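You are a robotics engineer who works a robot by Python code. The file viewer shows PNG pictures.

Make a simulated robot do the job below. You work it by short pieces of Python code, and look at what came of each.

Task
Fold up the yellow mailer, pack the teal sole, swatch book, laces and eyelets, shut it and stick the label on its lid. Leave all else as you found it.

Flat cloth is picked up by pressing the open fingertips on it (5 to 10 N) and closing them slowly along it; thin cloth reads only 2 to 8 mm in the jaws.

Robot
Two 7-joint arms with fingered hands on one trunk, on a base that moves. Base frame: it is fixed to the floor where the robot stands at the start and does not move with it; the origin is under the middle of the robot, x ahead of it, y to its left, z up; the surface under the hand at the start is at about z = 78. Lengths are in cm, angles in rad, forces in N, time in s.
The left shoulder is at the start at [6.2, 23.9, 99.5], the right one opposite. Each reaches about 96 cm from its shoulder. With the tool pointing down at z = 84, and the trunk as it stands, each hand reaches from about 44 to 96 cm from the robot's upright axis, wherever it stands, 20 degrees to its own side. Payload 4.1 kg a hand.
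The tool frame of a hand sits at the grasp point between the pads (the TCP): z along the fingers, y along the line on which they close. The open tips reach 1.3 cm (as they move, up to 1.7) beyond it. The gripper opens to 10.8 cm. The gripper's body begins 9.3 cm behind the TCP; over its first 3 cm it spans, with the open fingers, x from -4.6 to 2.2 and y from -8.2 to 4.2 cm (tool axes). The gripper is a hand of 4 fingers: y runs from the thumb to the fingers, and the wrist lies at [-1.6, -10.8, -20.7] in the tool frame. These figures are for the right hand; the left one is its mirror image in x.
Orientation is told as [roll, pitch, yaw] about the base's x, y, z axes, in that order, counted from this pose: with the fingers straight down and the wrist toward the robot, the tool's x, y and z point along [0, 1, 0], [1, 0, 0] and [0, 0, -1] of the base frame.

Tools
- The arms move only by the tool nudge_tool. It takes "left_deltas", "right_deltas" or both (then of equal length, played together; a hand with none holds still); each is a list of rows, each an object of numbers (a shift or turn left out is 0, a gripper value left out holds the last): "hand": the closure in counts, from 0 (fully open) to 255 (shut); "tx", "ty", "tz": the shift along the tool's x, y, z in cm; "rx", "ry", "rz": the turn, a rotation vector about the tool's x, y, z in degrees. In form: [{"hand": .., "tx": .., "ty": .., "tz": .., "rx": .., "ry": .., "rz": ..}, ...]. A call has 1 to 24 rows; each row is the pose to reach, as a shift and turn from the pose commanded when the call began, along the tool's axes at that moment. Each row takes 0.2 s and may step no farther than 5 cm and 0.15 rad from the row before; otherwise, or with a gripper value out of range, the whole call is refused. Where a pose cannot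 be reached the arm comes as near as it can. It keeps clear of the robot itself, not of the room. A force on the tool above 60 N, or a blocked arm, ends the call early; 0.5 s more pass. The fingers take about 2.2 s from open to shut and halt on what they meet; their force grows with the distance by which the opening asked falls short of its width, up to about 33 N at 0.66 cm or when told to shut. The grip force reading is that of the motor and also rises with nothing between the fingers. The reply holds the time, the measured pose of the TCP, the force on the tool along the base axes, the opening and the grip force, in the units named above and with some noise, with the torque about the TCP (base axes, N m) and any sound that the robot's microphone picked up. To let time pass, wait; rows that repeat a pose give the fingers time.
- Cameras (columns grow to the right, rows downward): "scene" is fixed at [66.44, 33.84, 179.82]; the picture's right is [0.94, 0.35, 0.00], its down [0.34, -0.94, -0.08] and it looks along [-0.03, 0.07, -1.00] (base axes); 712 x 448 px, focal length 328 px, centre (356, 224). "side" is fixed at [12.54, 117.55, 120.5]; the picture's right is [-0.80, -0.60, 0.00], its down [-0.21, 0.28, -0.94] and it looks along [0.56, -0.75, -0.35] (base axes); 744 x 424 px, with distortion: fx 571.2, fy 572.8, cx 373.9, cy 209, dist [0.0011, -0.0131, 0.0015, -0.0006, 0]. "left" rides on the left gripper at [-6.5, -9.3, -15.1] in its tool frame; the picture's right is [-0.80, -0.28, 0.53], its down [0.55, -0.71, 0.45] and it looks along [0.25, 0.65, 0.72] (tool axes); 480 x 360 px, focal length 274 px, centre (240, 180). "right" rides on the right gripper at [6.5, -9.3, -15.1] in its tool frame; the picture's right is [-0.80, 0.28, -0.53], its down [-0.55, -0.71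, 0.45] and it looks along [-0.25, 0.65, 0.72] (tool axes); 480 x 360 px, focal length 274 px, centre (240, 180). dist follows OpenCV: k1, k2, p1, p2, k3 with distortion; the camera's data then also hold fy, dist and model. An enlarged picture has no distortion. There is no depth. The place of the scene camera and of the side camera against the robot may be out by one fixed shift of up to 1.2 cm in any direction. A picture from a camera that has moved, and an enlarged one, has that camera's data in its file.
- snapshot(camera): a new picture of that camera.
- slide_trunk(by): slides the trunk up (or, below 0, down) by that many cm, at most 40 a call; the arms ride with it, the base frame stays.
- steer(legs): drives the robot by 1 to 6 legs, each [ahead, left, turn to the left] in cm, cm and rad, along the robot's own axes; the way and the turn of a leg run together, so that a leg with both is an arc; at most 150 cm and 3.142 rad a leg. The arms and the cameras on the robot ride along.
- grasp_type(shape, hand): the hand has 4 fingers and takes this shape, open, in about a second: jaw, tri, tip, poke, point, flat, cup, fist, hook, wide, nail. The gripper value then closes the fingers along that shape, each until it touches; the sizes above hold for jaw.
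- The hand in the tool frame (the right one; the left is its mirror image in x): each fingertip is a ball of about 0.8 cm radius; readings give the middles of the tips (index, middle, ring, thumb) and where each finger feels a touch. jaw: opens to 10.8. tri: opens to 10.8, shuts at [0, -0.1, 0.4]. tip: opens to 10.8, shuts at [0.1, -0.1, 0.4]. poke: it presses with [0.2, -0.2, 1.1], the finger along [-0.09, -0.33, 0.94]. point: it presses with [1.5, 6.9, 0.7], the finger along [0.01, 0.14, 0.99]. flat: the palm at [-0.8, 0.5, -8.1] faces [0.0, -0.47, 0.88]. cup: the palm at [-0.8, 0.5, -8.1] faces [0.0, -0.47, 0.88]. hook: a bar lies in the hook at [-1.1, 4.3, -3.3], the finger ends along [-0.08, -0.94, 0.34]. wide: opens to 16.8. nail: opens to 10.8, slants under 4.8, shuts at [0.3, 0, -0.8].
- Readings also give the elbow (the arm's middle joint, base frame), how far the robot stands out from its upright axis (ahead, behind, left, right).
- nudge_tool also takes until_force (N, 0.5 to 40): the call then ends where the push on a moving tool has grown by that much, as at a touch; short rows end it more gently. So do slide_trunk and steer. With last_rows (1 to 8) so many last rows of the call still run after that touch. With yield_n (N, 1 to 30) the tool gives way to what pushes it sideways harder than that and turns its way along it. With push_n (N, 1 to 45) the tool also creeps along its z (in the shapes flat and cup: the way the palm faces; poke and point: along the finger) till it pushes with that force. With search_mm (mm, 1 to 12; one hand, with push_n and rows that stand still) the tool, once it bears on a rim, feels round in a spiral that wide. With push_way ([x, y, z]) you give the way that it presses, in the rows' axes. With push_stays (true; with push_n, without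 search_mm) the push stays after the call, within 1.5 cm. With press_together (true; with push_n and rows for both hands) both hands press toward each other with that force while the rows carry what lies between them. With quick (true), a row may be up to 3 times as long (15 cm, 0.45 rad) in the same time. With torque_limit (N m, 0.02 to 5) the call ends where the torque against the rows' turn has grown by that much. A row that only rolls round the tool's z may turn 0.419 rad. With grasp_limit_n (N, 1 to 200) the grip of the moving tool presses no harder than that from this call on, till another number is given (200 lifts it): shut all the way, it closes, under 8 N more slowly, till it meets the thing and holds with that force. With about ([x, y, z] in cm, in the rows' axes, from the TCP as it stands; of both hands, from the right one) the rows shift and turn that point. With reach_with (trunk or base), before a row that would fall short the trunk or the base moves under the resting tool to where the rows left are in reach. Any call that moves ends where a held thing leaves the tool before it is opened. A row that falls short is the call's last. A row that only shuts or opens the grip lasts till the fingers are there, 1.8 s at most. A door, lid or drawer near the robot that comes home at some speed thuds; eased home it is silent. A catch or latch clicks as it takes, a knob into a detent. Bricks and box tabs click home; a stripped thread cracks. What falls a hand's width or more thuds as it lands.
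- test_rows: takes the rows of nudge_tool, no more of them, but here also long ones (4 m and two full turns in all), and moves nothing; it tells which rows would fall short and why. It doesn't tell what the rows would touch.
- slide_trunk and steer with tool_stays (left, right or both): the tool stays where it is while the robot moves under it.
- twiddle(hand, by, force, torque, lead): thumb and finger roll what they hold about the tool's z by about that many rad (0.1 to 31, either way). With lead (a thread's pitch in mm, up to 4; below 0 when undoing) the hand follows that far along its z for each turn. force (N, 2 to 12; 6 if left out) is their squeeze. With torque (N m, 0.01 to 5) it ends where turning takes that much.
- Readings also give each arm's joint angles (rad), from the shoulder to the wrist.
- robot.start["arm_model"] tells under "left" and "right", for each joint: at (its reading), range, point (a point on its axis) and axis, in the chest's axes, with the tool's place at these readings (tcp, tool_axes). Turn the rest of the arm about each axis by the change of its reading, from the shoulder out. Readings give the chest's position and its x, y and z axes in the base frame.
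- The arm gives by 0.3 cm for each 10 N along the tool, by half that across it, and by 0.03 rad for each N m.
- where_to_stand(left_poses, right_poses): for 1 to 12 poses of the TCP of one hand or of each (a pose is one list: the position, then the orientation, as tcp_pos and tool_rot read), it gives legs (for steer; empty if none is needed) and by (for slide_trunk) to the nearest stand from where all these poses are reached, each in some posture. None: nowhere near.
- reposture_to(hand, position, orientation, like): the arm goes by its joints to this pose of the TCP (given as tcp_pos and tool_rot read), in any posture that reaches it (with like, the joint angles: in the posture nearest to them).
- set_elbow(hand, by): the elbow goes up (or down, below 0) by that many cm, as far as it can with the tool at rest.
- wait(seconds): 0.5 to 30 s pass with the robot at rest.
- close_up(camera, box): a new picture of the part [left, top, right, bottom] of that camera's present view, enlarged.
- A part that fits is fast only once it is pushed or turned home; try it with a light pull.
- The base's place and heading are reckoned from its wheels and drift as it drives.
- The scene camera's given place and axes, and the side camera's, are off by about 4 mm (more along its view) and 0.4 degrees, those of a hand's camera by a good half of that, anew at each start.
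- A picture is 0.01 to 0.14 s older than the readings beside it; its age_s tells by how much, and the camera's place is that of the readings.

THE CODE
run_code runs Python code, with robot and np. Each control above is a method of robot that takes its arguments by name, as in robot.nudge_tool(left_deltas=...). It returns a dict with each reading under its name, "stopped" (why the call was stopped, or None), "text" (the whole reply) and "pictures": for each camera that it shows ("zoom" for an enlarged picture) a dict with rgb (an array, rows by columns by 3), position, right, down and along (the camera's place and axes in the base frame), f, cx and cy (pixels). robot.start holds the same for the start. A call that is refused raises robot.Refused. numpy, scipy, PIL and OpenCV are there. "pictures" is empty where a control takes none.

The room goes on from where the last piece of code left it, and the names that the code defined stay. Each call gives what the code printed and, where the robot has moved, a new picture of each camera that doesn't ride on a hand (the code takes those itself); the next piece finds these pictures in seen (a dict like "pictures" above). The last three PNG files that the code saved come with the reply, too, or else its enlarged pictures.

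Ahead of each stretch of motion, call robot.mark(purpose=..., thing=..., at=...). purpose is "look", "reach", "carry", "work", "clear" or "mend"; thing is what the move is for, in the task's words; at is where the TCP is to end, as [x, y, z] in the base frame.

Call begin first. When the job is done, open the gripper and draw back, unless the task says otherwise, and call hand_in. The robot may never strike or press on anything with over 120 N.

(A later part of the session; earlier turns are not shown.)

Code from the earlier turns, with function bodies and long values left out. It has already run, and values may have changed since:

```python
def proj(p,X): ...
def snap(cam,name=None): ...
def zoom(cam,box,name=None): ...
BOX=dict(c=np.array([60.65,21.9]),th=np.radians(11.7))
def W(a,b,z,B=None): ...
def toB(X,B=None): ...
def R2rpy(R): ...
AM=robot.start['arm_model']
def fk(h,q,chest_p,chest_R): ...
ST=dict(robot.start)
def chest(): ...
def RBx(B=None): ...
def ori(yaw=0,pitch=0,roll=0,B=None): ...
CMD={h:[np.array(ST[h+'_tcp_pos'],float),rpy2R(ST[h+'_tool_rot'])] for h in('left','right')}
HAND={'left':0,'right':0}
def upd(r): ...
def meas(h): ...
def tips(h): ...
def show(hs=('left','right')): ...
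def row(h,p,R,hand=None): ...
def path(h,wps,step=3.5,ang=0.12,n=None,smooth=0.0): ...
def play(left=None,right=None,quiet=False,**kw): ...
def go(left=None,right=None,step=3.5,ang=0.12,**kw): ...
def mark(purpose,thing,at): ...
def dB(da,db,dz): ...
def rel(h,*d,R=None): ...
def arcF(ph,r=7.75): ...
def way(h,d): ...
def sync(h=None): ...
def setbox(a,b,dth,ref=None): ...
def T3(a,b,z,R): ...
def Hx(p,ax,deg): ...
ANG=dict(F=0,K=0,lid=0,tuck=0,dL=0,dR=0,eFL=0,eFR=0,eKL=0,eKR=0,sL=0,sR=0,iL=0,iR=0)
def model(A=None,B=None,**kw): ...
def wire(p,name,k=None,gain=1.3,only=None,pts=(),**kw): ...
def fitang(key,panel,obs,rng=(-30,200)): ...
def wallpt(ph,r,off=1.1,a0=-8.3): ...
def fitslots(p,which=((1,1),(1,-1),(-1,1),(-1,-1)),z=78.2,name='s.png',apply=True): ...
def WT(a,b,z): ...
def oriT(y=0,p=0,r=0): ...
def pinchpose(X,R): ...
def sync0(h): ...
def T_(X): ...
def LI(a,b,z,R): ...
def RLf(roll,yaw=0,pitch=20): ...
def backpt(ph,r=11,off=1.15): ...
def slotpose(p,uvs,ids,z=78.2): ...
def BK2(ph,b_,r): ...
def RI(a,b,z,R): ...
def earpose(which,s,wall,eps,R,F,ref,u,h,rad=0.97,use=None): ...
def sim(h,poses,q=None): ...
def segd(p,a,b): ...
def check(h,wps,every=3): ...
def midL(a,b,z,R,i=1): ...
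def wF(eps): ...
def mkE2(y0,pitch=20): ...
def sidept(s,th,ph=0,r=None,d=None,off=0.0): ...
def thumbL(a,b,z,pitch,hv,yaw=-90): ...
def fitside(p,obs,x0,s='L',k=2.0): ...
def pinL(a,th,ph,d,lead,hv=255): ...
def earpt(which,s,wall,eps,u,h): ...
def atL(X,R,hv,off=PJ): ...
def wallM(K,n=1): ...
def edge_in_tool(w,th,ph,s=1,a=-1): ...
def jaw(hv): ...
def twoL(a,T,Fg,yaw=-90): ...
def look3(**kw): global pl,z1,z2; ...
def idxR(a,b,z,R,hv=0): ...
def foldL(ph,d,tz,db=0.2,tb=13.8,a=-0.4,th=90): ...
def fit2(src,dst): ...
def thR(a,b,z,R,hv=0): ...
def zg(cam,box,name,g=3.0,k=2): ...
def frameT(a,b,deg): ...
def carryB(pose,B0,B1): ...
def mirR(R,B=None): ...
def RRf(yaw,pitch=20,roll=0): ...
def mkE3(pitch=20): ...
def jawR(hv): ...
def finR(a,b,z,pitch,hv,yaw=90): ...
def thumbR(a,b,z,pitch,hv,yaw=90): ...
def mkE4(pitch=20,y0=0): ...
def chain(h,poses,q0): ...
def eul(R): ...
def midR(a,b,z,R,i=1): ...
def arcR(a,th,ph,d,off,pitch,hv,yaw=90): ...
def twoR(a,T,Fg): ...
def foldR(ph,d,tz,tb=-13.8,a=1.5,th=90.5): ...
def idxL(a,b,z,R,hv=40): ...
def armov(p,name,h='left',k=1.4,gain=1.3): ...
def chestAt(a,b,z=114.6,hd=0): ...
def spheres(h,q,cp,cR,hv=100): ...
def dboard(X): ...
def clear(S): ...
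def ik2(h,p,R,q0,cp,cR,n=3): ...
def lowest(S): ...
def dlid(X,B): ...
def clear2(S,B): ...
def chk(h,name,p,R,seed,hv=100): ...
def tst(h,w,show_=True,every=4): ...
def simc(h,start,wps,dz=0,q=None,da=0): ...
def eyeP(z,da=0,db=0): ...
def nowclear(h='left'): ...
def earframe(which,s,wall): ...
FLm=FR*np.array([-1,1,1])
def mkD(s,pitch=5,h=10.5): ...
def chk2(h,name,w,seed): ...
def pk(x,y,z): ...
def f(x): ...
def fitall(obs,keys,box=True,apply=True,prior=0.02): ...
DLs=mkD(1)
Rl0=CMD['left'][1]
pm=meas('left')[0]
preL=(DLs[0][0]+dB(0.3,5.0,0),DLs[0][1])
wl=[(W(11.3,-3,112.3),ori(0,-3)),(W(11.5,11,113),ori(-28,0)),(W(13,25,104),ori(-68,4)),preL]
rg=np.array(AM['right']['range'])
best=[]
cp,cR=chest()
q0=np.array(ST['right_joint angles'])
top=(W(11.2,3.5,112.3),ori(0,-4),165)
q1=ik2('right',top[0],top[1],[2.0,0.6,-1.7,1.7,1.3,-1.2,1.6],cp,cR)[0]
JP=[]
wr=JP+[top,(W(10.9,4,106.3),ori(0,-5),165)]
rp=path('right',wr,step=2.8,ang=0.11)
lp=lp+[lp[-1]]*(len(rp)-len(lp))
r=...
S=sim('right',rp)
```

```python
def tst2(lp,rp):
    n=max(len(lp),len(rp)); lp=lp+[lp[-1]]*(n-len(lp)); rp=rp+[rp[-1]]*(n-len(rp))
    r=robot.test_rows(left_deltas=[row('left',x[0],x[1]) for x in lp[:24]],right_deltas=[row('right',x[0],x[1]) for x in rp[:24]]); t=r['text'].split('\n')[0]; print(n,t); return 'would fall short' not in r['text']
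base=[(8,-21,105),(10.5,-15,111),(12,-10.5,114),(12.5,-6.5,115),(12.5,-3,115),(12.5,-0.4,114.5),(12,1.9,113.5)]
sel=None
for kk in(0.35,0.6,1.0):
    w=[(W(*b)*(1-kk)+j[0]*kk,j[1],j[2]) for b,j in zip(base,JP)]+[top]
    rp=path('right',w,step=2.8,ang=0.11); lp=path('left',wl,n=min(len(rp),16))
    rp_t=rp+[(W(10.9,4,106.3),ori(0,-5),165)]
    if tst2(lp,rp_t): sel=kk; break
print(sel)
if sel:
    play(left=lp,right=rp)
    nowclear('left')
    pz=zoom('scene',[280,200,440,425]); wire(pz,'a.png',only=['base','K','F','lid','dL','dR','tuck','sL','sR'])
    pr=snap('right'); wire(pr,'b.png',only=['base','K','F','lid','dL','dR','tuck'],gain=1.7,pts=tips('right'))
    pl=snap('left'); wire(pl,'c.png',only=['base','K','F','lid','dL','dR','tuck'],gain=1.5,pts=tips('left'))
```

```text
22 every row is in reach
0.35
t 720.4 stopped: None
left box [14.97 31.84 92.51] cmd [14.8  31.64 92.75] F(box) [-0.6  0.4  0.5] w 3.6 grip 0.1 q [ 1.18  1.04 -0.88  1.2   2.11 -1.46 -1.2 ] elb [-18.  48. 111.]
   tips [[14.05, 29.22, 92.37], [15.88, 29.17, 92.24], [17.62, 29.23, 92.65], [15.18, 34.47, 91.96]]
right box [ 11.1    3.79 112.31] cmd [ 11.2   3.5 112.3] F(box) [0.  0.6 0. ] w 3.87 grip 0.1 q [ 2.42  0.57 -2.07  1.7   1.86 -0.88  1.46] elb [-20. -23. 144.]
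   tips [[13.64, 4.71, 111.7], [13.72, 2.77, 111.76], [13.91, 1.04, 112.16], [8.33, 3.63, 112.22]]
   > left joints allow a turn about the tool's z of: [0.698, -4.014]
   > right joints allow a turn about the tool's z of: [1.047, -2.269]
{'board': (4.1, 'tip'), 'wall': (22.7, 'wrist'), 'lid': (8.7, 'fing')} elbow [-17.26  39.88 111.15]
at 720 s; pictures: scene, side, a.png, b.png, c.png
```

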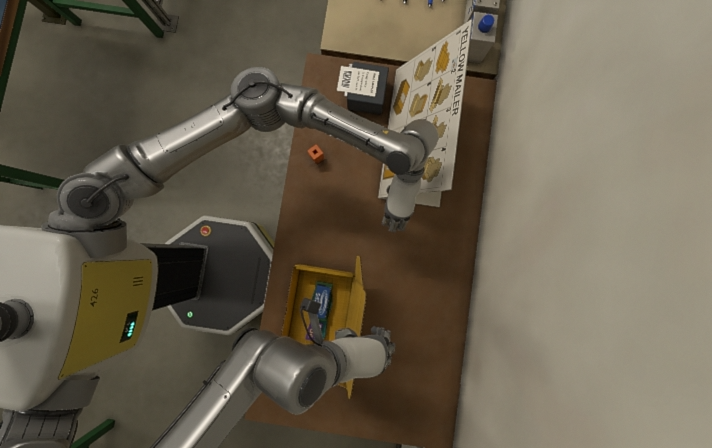

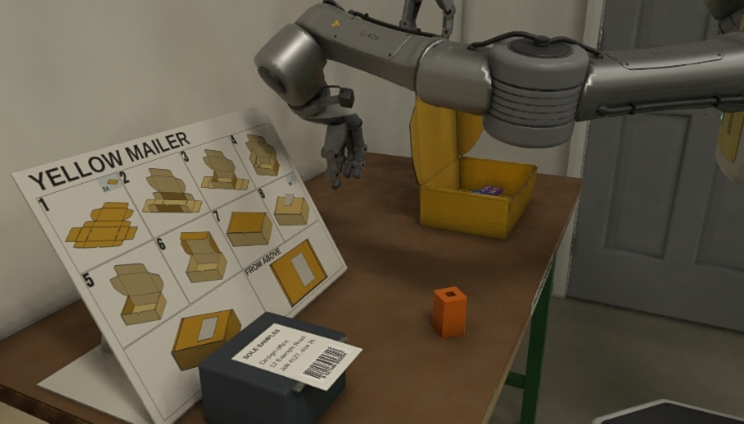

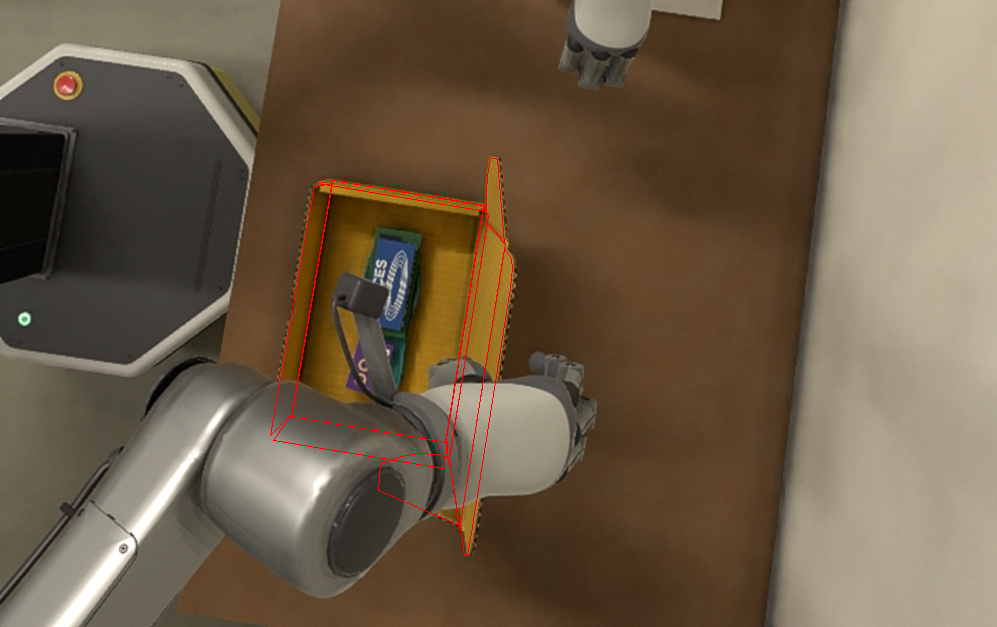

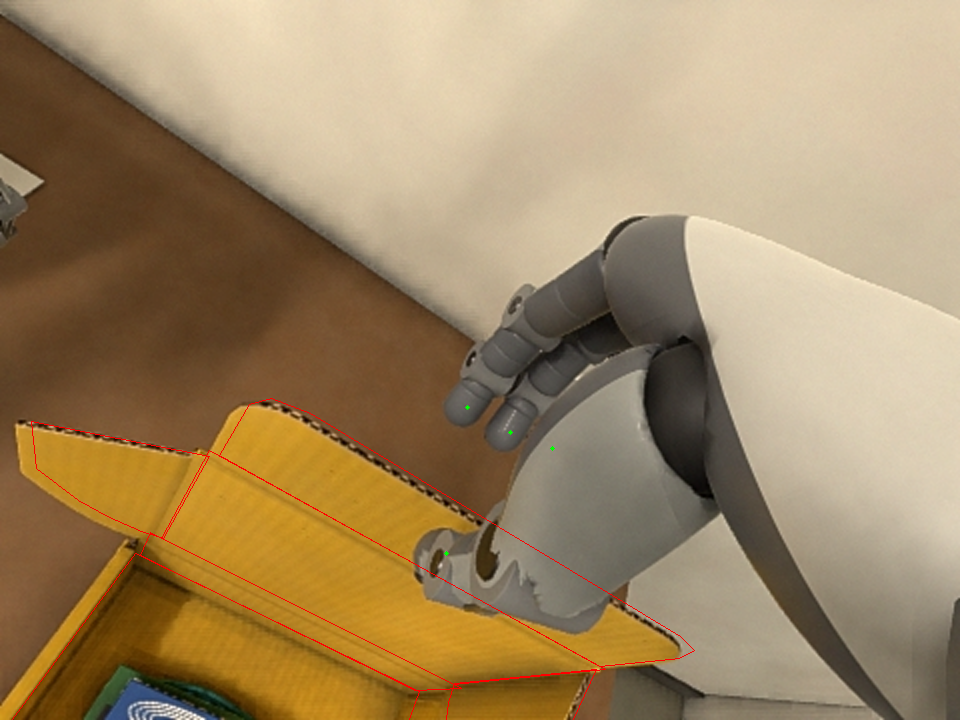

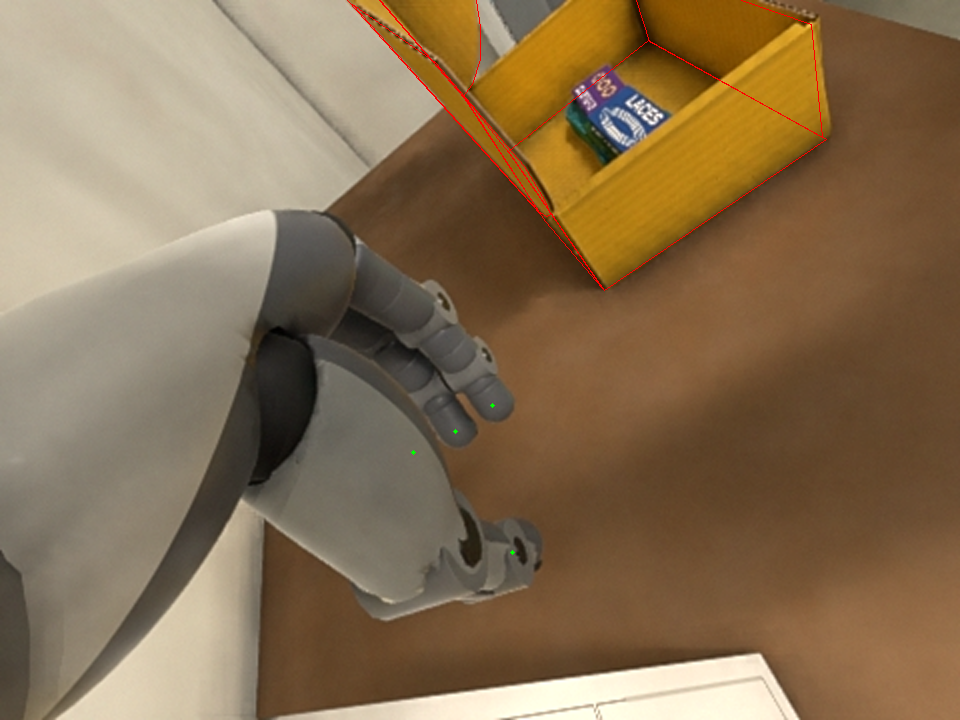

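```python
Rr_=ori(-2,-3); pR=W(10.95,4,107.4)
go(right=[(pR,Rr_,165)],step=2.0,quiet=True)
mark('work','yellow mailer tuck flap (steady the lid)',pR)
play(right=[(pR,Rr_,255)]*4,grasp_limit_n=200,quiet=True)
r=robot.nudge_tool(right_deltas=[{'tz':0.0}]*3,push_n=15,push_stays=True); upd(r); show(['right'])
r=robot.grasp_type(shape='flat',hand='left'); upd(r); HAND['left']=0; sync0('left')
print(ST['left_fingertips'])
E=[earpose('D',1,0,e,mirR(RRf(y,5)),FLm,0,u,10.5) for e,y,u in[(-2,3,5.6),(14,3,5.6),(28,3,5.6),(45,1,5.6),(58,0,5.3)]]
if tst('left',E+DLs[4:]):
    mark('work','yellow mailer left dust flap',DLs[-1][0])
    go(left=E[:1],step=2.0,quiet=True)
    go(left=E[1:],step=0.6,ang=0.04); show(['right'])
    pz=zoom('scene',[280,200,440,425]); wire(pz,'a.png',only=['base','K','F','lid','dL','dR','tuck','sL','sR'],dL=58)
    pr=snap('right'); wire(pr,'b.png',only=['base','K','F','lid','dL','dR','tuck'],gain=1.7,pts=tips('left'),dL=58)
    pl=snap('left'); wire(pl,'c.png',only=['base','K','F','lid','dL','dR','tuck'],gain=1.5,pts=tips('left'),dL=58)
```

```text
t 725.3 stopped: None
right box [ 10.87   4.35 107.52] cmd [ 10.95   4.   107.4 ] F(box) [ 0.7 -1.5 16.9] w 0.0 grip 33.0 q [ 2.4   0.51 -2.15  1.77  1.73 -0.79  1.65] elb [-19. -21. 143.]
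   tips [[11.17, 5.25, 107.07], [11.29, 3.36, 107.21], [11.28, 1.59, 107.48], [9.91, 4.5, 107.35]]
   > left_mean force: [-0.15, -0.1, 0.02]
   > right_mean force: [1.45, -0.6, 12.07]
   > right_still pressing with: 15
   > right_touch: [[0.84, -0.14, 0.38], [-1.07, -0.05, 0.31], [-2.78, -0.02, 0.0], [0.08, -0.41, 0.18]]
   > right joints allow a turn about the tool's z of: [0.873, -2.443]
[[-1.31, 10.18, -2.49], [1.03, 10.7, -1.44], [3.48, 10.04, -2.02], [-1.33, 4.95, -2.58]]
every row is in reach
    [[1.3, 2.1, -1.4, -1.1], [1.6, 2.1, -1.3, -1.0], [1.9, 2.0, -1.1, -0.7], [2.2, 1.6, -0.8, -0.1], [2.2, 1.6, -0.8, -0.1]] err 0.0 {'board': (3.8, 'tip'), 'wall': (23.5, 'wrist'), 'lid': (-0.7, 'fing')}
t 730.7 stopped: None
left box [ 7.57 25.07 93.4 ] cmd [ 7.3  25.24 93.42] F(box) [2.3 1.  0.8] w 0.0 grip 0.0 q [ 1.12  1.18 -0.89  1.67  2.12 -1.25 -0.92] elb [-22.  52. 112.]
   tips [[6.51, 15.22, 96.61], [8.81, 13.82, 96.46], [11.25, 14.83, 96.91], [6.3, 19.89, 96.89]]
   > left_touch: [[-1.76, 11.04, -2.27], -, -, -]
   > right_still pressing with: 15
   > right_touch: [[0.8, -0.22, 0.45], [-0.88, -0.08, 0.3], [-2.76, 0.01, 0.01], [0.03, -0.51, 0.33]]
   > left joints allow a turn about the tool's z of: [2.443, -3.491]
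t 730.7 stopped: None
right box [ 10.86   4.36 107.5 ] cmd [ 10.95   4.   107.4 ] F(box) [-1.1 -1.6 14.8] w 0.0 grip 32.9 q [ 2.4   0.51 -2.15  1.77  1.74 -0.8   1.64] elb [-20. -21. 143.]
   tips [[11.07, 5.19, 107.07], [11.19, 3.47, 107.2], [11.25, 1.54, 107.43], [9.88, 4.5, 107.39]]
   > left_touch: [[-1.76, 11.04, -2.27], -, -, -]
   > right_still pressing with: 15
   > right_touch: [[0.8, -0.22, 0.45], [-0.88, -0.08, 0.3], [-2.76, 0.01, 0.01], [0.03, -0.51, 0.33]]
   > left joints allow a turn about the tool's z of: [2.443, -3.491]
at 731 s; pictures: scene, side, a.png, b.png, c.png
```

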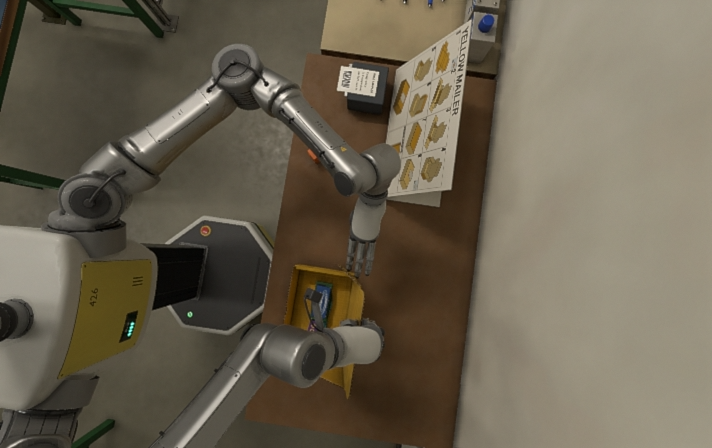

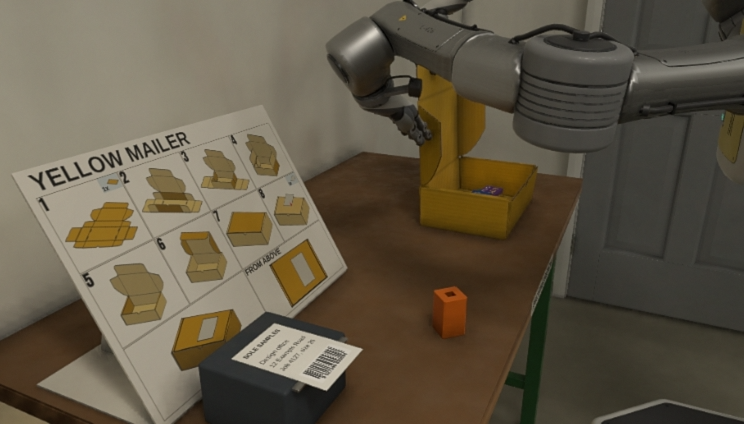

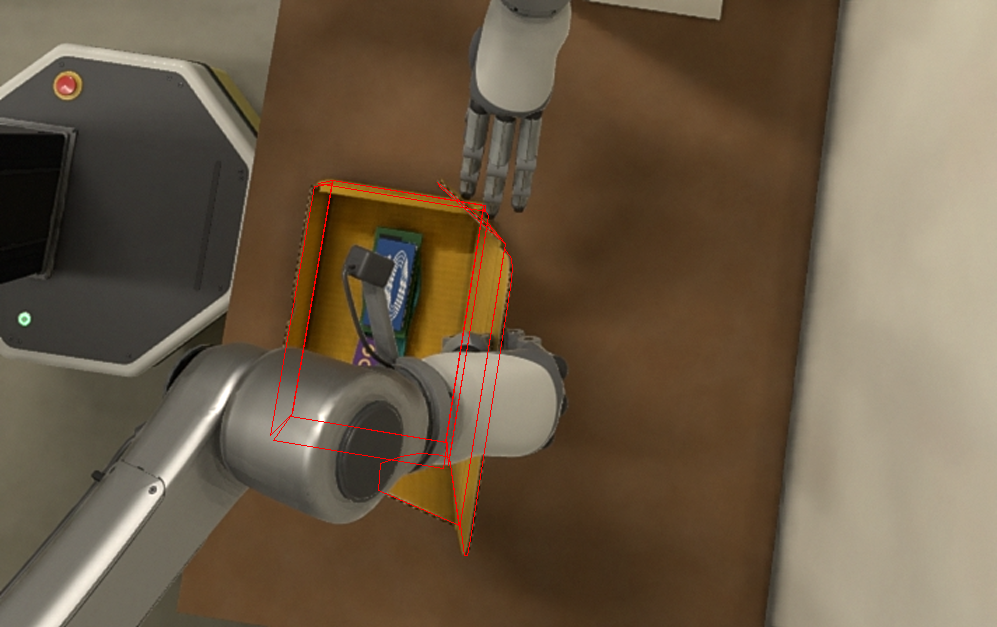

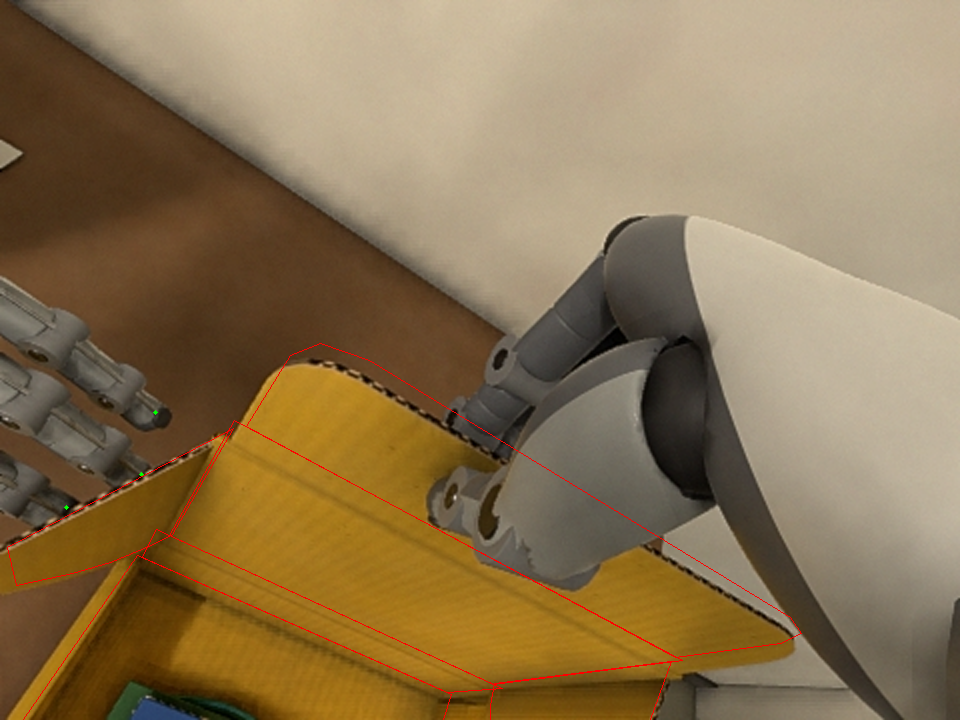

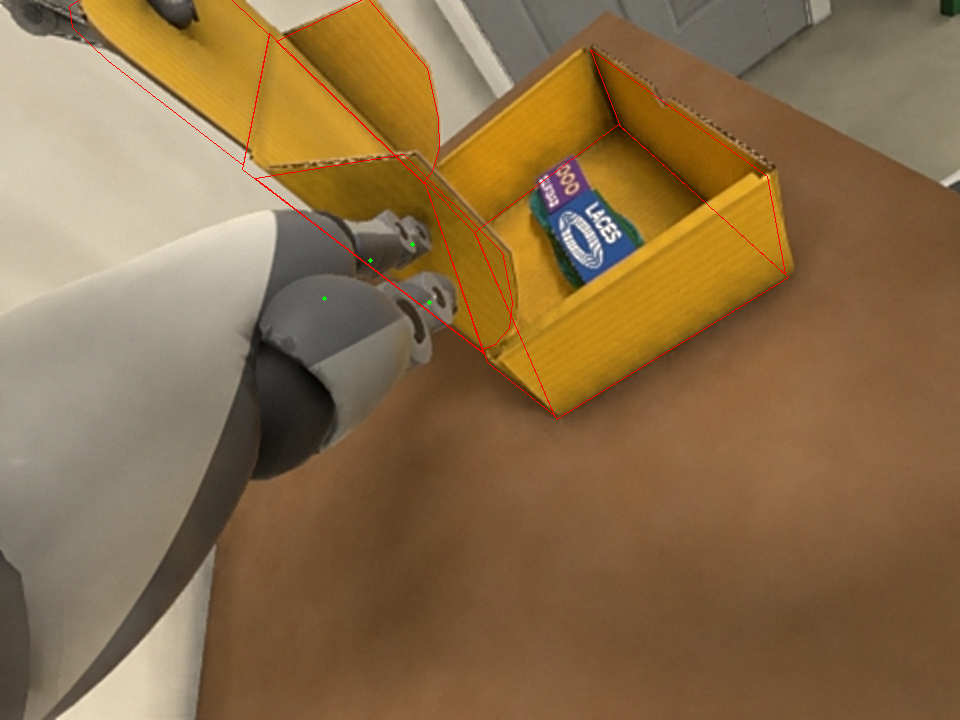

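```python
go(left=DLs[4:8],step=1.1,ang=0.06,quiet=True)
r=go(left=DLs[8:],step=0.6,ang=0.04,until_force=7)
pr=snap('right'); wire(pr,'b.png',only=['base','K','F','lid','dL','dR','tuck'],gain=1.7,pts=tips('left'),dL=168)
pz=zoom('scene',[280,220,400,350]); wire(pz,'a.png',only=['base','K','F','lid','dL','dR','tuck','sL','sR'],dL=168)
```

```text
t 735.3 stopped: None
left box [ 1.37 15.23 93.03] cmd [ 1.18 15.29 93.01] F(box) [-2.   1.8  0.9] w 10.38 grip 0.0 q [ 1.11  1.25 -1.02  2.18  1.64 -0.85 -0.1 ] elb [-24.  54. 113.]
   tips [[3.57, 5.29, 96.75], [6.27, 5.03, 96.11], [8.14, 6.51, 96.88], [1.88, 9.92, 96.52]]
   > left_touch: [-, -, [3.88, 11.64, -2.79], -]
   > right_still pressing with: 15
   > right_touch: [[0.82, -0.19, 0.39], [-0.85, -0.08, 0.37], [-2.81, -0.05, 0.01], [0.18, -0.53, 0.21]]
   > left joints allow a turn about the tool's z of: [2.094, -2.618]
at 735 s; pictures: scene, side, b.png, a.png
```

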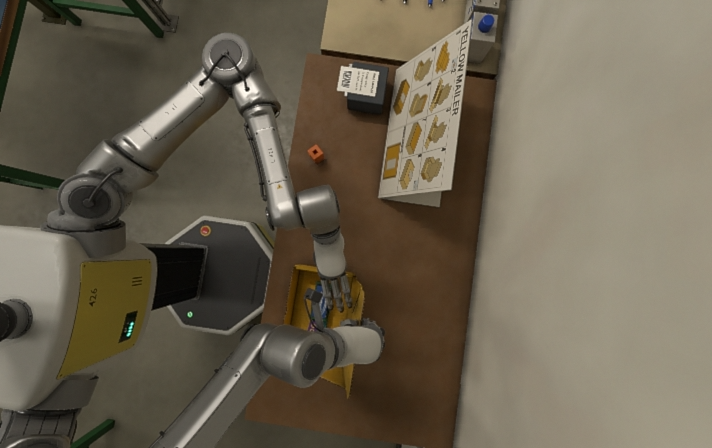

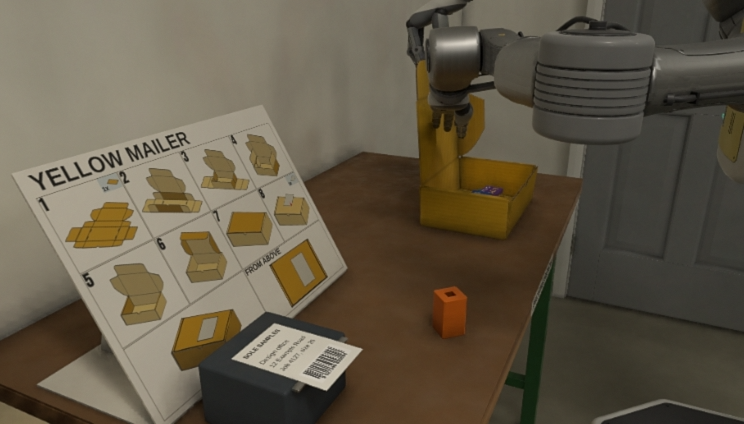

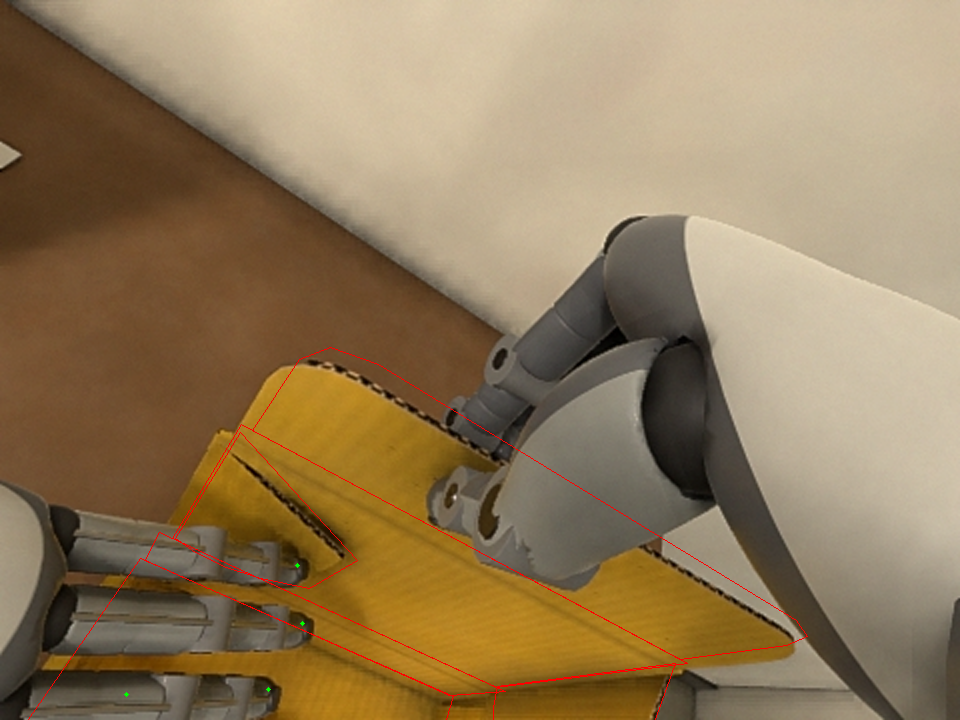

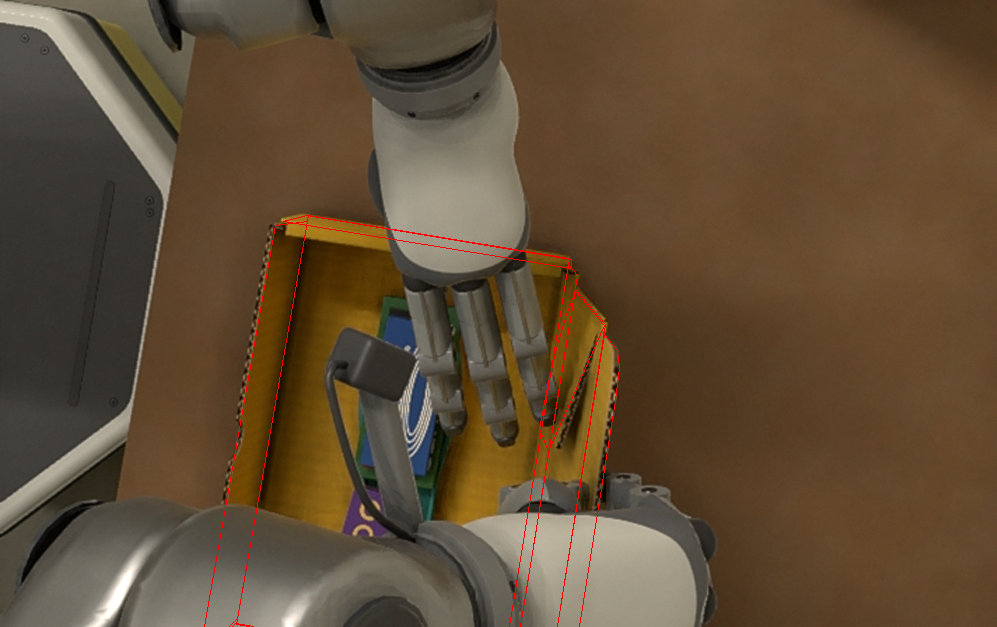

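```python
ps=snap('scene','s.png'); pd_=snap('side','d.png')
c=proj(ps,W(0,0,88)); print(c)
zs=zg('scene',[int(c[0]-80),int(c[1]-60),int(c[0]+80),int(c[1]+60)],'zs.png',g=1.5,k=1)
c=proj(pd_,W(0,0,92)); print(c)
zd=zg('side',[int(c[0]-110),int(c[1]-100),int(c[0]+110),int(c[1]+70)],'zd.png',g=1.5,k=1)
show()
for i,p in enumerate(DLs): print(i,np.round(toB(p[0]),1),np.round(np.degrees(R2rpy(p[1])),0))
```

```text
[317.53104958 314.09933964]
[482.55360485 146.84034812]
t 735.3 stopped: None
left box [ 1.37 15.23 93.03] cmd [ 1.18 15.29 93.01] F(box) [-2.   1.8  0.9] w 10.38 grip 0.0 q [ 1.11  1.25 -1.02  2.18  1.64 -0.85 -0.1 ] elb [-24.  54. 113.]
   tips [[3.57, 5.29, 96.75], [6.27, 5.03, 96.11], [8.14, 6.51, 96.88], [1.88, 9.92, 96.52]]
right box [ 10.88   4.36 107.38] cmd [ 10.95   4.   107.4 ] F(box) [ 2.  -0.1 13.7] w 0.0 grip 33.0 q [ 2.4   0.51 -2.15  1.77  1.73 -0.79  1.64] elb [-20. -21. 143.]
   tips [[11.24, 5.26, 106.99], [11.21, 3.47, 107.08], [11.27, 1.55, 107.31], [9.9, 4.5, 107.27]]
   > left_touch: [-, -, [3.88, 11.64, -2.79], -]
   > right_still pressing with: 15
   > right_touch: [[0.82, -0.19, 0.39], [-0.85, -0.08, 0.37], [-2.81, -0.05, 0.01], [0.18, -0.53, 0.21]]
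   > left joints allow a turn about the tool's z of: [2.094, -2.618]
0 [14.5 26.6 92.8] [  0.  -5. -79.]
1 [11.2 27.3 93.1] [  0.  -5. -79.]
2 [ 9.3 26.9 93.2] [  0.  -5. -79.]
3 [ 7.6 25.9 93.4] [  0.  -5. -79.]
4 [ 4.8 25.3 93.7] [  0.  -5. -79.]
5 [ 4.  23.7 93.8] [  0.  -5. -77.]
6 [ 2.5 21.8 93.8] [ -0.  -5. -72.]
7 [ 0.4 19.  93.2] [  0.  -5. -67.]
8 [ 0.3 17.2 93.2] [  0.  -5. -63.]
9 [ 0.6 15.9 93.1] [  0.  -5. -60.]
10 [ 1.2 15.3 93. ] [  0.  -5. -59.]
at 735 s; pictures: d.png, zs.png, zd.png
```

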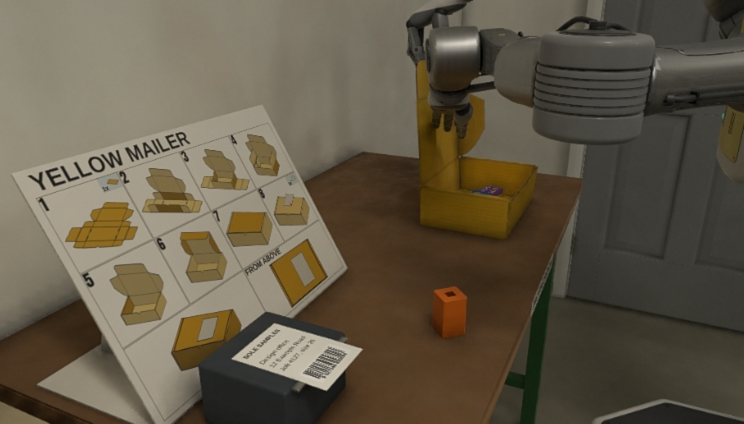

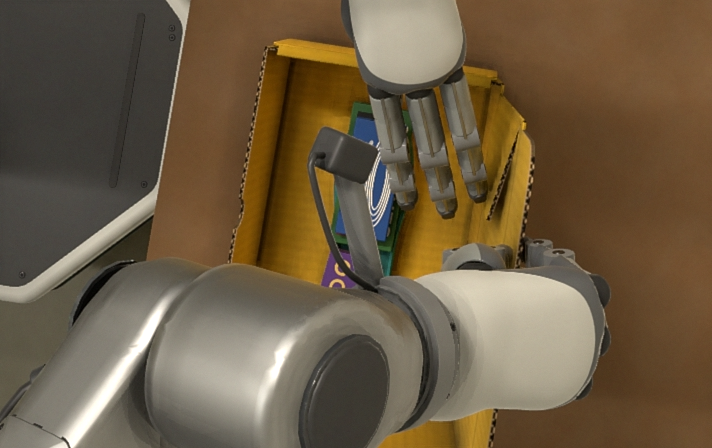

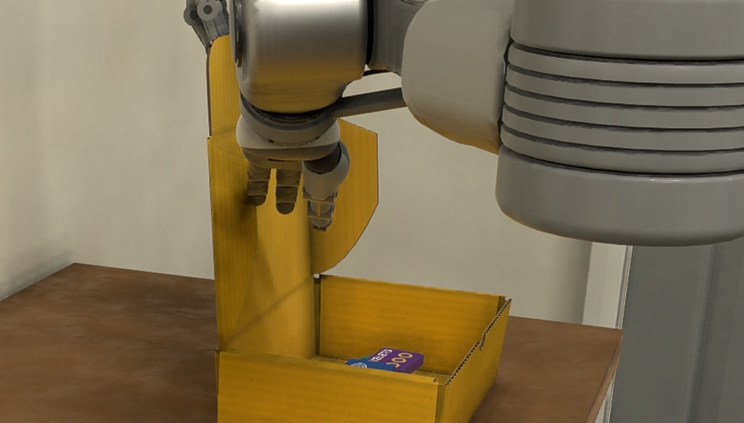

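```python
Hh=np.array([8.99,85.83]); LL=16.45
def chain(lam,tau,d,off):
    l=np.radians(lam); t=np.radians(lam-tau)
    C=Hh+LL*np.array([-np.cos(l),np.sin(l)]); u=np.array([-np.cos(t),np.sin(t)]); n=np.array([np.sin(t),np.cos(t)])  # n: outward normal
    return C+d*u+off*n, C, C+7.3*u
def pinchpose(lam,tau,d=5.1,b=4.2,pitch=None):
    P=chain(lam,tau,d,0.25)[0]; pit=(90-lam)+tau if pitch is None else pitch
    return (W(P[0],b,P[1]),ori(-1,pit),255)
def curlpose(lam,tau,d,pitch,hv,b=4.2,yaw=0):
    P=chain(lam,tau,d,0.92)[0]; R=ori(yaw,pitch); f=jawR(hv)[1]
    return (W(P[0],b,P[1])-R@f,R,hv)
A=[pinchpose(*x) for x in[(93,10),(91,22),(89,36),(87,50),(85,63)]]
Bc=[curlpose(*x) for x in[(83,67,4.7,68,215),(78,72,4.5,62,170),(70,77,4.3,56,130),(60,83,4.0,50,120),(48,90,3.7,45,120),(36,97,3.4,40,120),(27,100,3.2,38,120),(20,98,3.1,36,120)]]
for w in A+Bc:
    R=w[1]; print(np.round(toB(w[0]),1),'thumb',np.round(toB(w[0]+R@jawR(w[2])[0]),1),'wrist',np.round(T_(w[0]+R@np.array([-1.6,-10.8,-20.7])),1))
r=robot.test_rows(right_deltas=[row('right',x[0],x[1]) for x in A+Bc]); print(r['text'])
cp,cR=chest(); print(T_(cp)); 
S=sim('right',path('right',A+Bc,step=2))
for s in S[::3]+S[-1:]: print(np.round(s[0],2),round(s[2],2),np.round(T_(s[1][3]),0))
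print(np.round(AM['right']['range'],2).tolist())
print([l for l in ST['text'].split('\n') if 'stands out' in l or 'down, up' in l])
```

```text
[  9.5   4.2 107.3] thumb [  8.5   4.2 106.9] wrist [ -3.5  -5.5 126.6]
[  7.7   4.2 107.1] thumb [  6.8   4.2 106.4] wrist [ -9.6  -5.3 122.6]
[  5.8   4.2 106.5] thumb [  5.2   4.2 105.6] wrist [-15.   -5.2 116.5]
[  4.2   4.2 105.5] thumb [  3.8   4.2 104.5] wrist [-18.6  -5.1 109.4]
[  2.9   4.2 104.4] thumb [  2.8   4.2 103.3] wrist [-20.1  -5.1 102.1]
[  1.7   4.2 103. ] thumb [  1.3   4.1 101.2] wrist [-21.2  -5.5 100.7]
[ -0.4   4.2 101.2] thumb [-1.4  4.  98.7] wrist [-23.5  -5.5 101.4]
[-3.3  4.2 99.1] thumb [-4.9  3.8 96. ] wrist [-26.2  -5.4 101.7]
[-6.   4.2 96.8] thumb [-8.   3.8 93.8] wrist [-28.5  -5.4 101.9]
[-8.3  4.2 94. ] thumb [-10.6   3.8  91.2] wrist [-30.3  -5.4 101. ]
[-9.8  4.2 90.9] thumb [-12.4   3.8  88.4] wrist [-31.2  -5.4  99.9]
[-10.6   4.2  88.6] thumb [-13.3   3.8  86.1] wrist [-31.6  -5.4  98.2]
[-11.2   4.2  86.8] thumb [-14.    3.8  84.4] wrist [-31.8  -5.4  97.2]
right hand would fall short: row 6, 7, 8, 9, 10, 11, 12, 13 (row 6: joint 6, 7 at its end (1 is at the shoulder); short by 2.1 cm and 0.035 rad; another posture of the arm reaches the last pose; with reach_with the robot looks for a place from which the rows are in reach)
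right fingertips at the last pose, as now bent (base frame): [[50.9, 16.9, 86.0], [51.3, 15.1, 86.1], [51.5, 13.2, 86.4], [49.9, 15.9, 85.4]]
[-54.56  -9.18 112.16]
[ 2.47  0.49 -2.24  1.88  1.52 -0.71  1.88] 0.01 [-21. -28. 145.]
[ 2.53  0.44 -2.34  2.14  0.88 -0.92  2.55] 0.01 [-23. -26. 146.]
[ 2.5   0.28 -2.39  2.27  0.65 -1.39  2.9 ] 0.0 [-22. -21. 143.]
[ 2.28  0.14 -2.38  2.28  0.58 -1.98  3.  ] 0.05 [-16. -18. 135.]
[ 2.22  0.11 -2.33  2.36  0.61 -2.01  3.  ] 1.79 [-15. -17. 132.]
[ 2.16  0.1  -2.22  2.45  0.69 -2.01  3.  ] 1.54 [-14. -17. 131.]
[ 2.06  0.08 -2.17  2.48  0.72 -2.01  3.  ] 1.6 [-13. -17. 127.]
[ 1.92  0.04 -2.19  2.44  0.69 -2.01  3.  ] 1.38 [-11. -17. 122.]
[ 1.92  0.04 -2.19  2.44  0.69 -2.01  3.  ] 1.38 [-11. -17. 122.]
[[-1.15, 2.97], [-0.4, 2.57], [-2.57, 2.57], [0.03, 2.51], [-2.86, 2.86], [-2.01, 2.01], [-3.0, 3.0]]
['trunk travel left (down, up): [-62.9, 31.1]', 'stands out: [71.2, 28.9, 61.5, 29.6]']
at 735 s; pictures: scene, side
```

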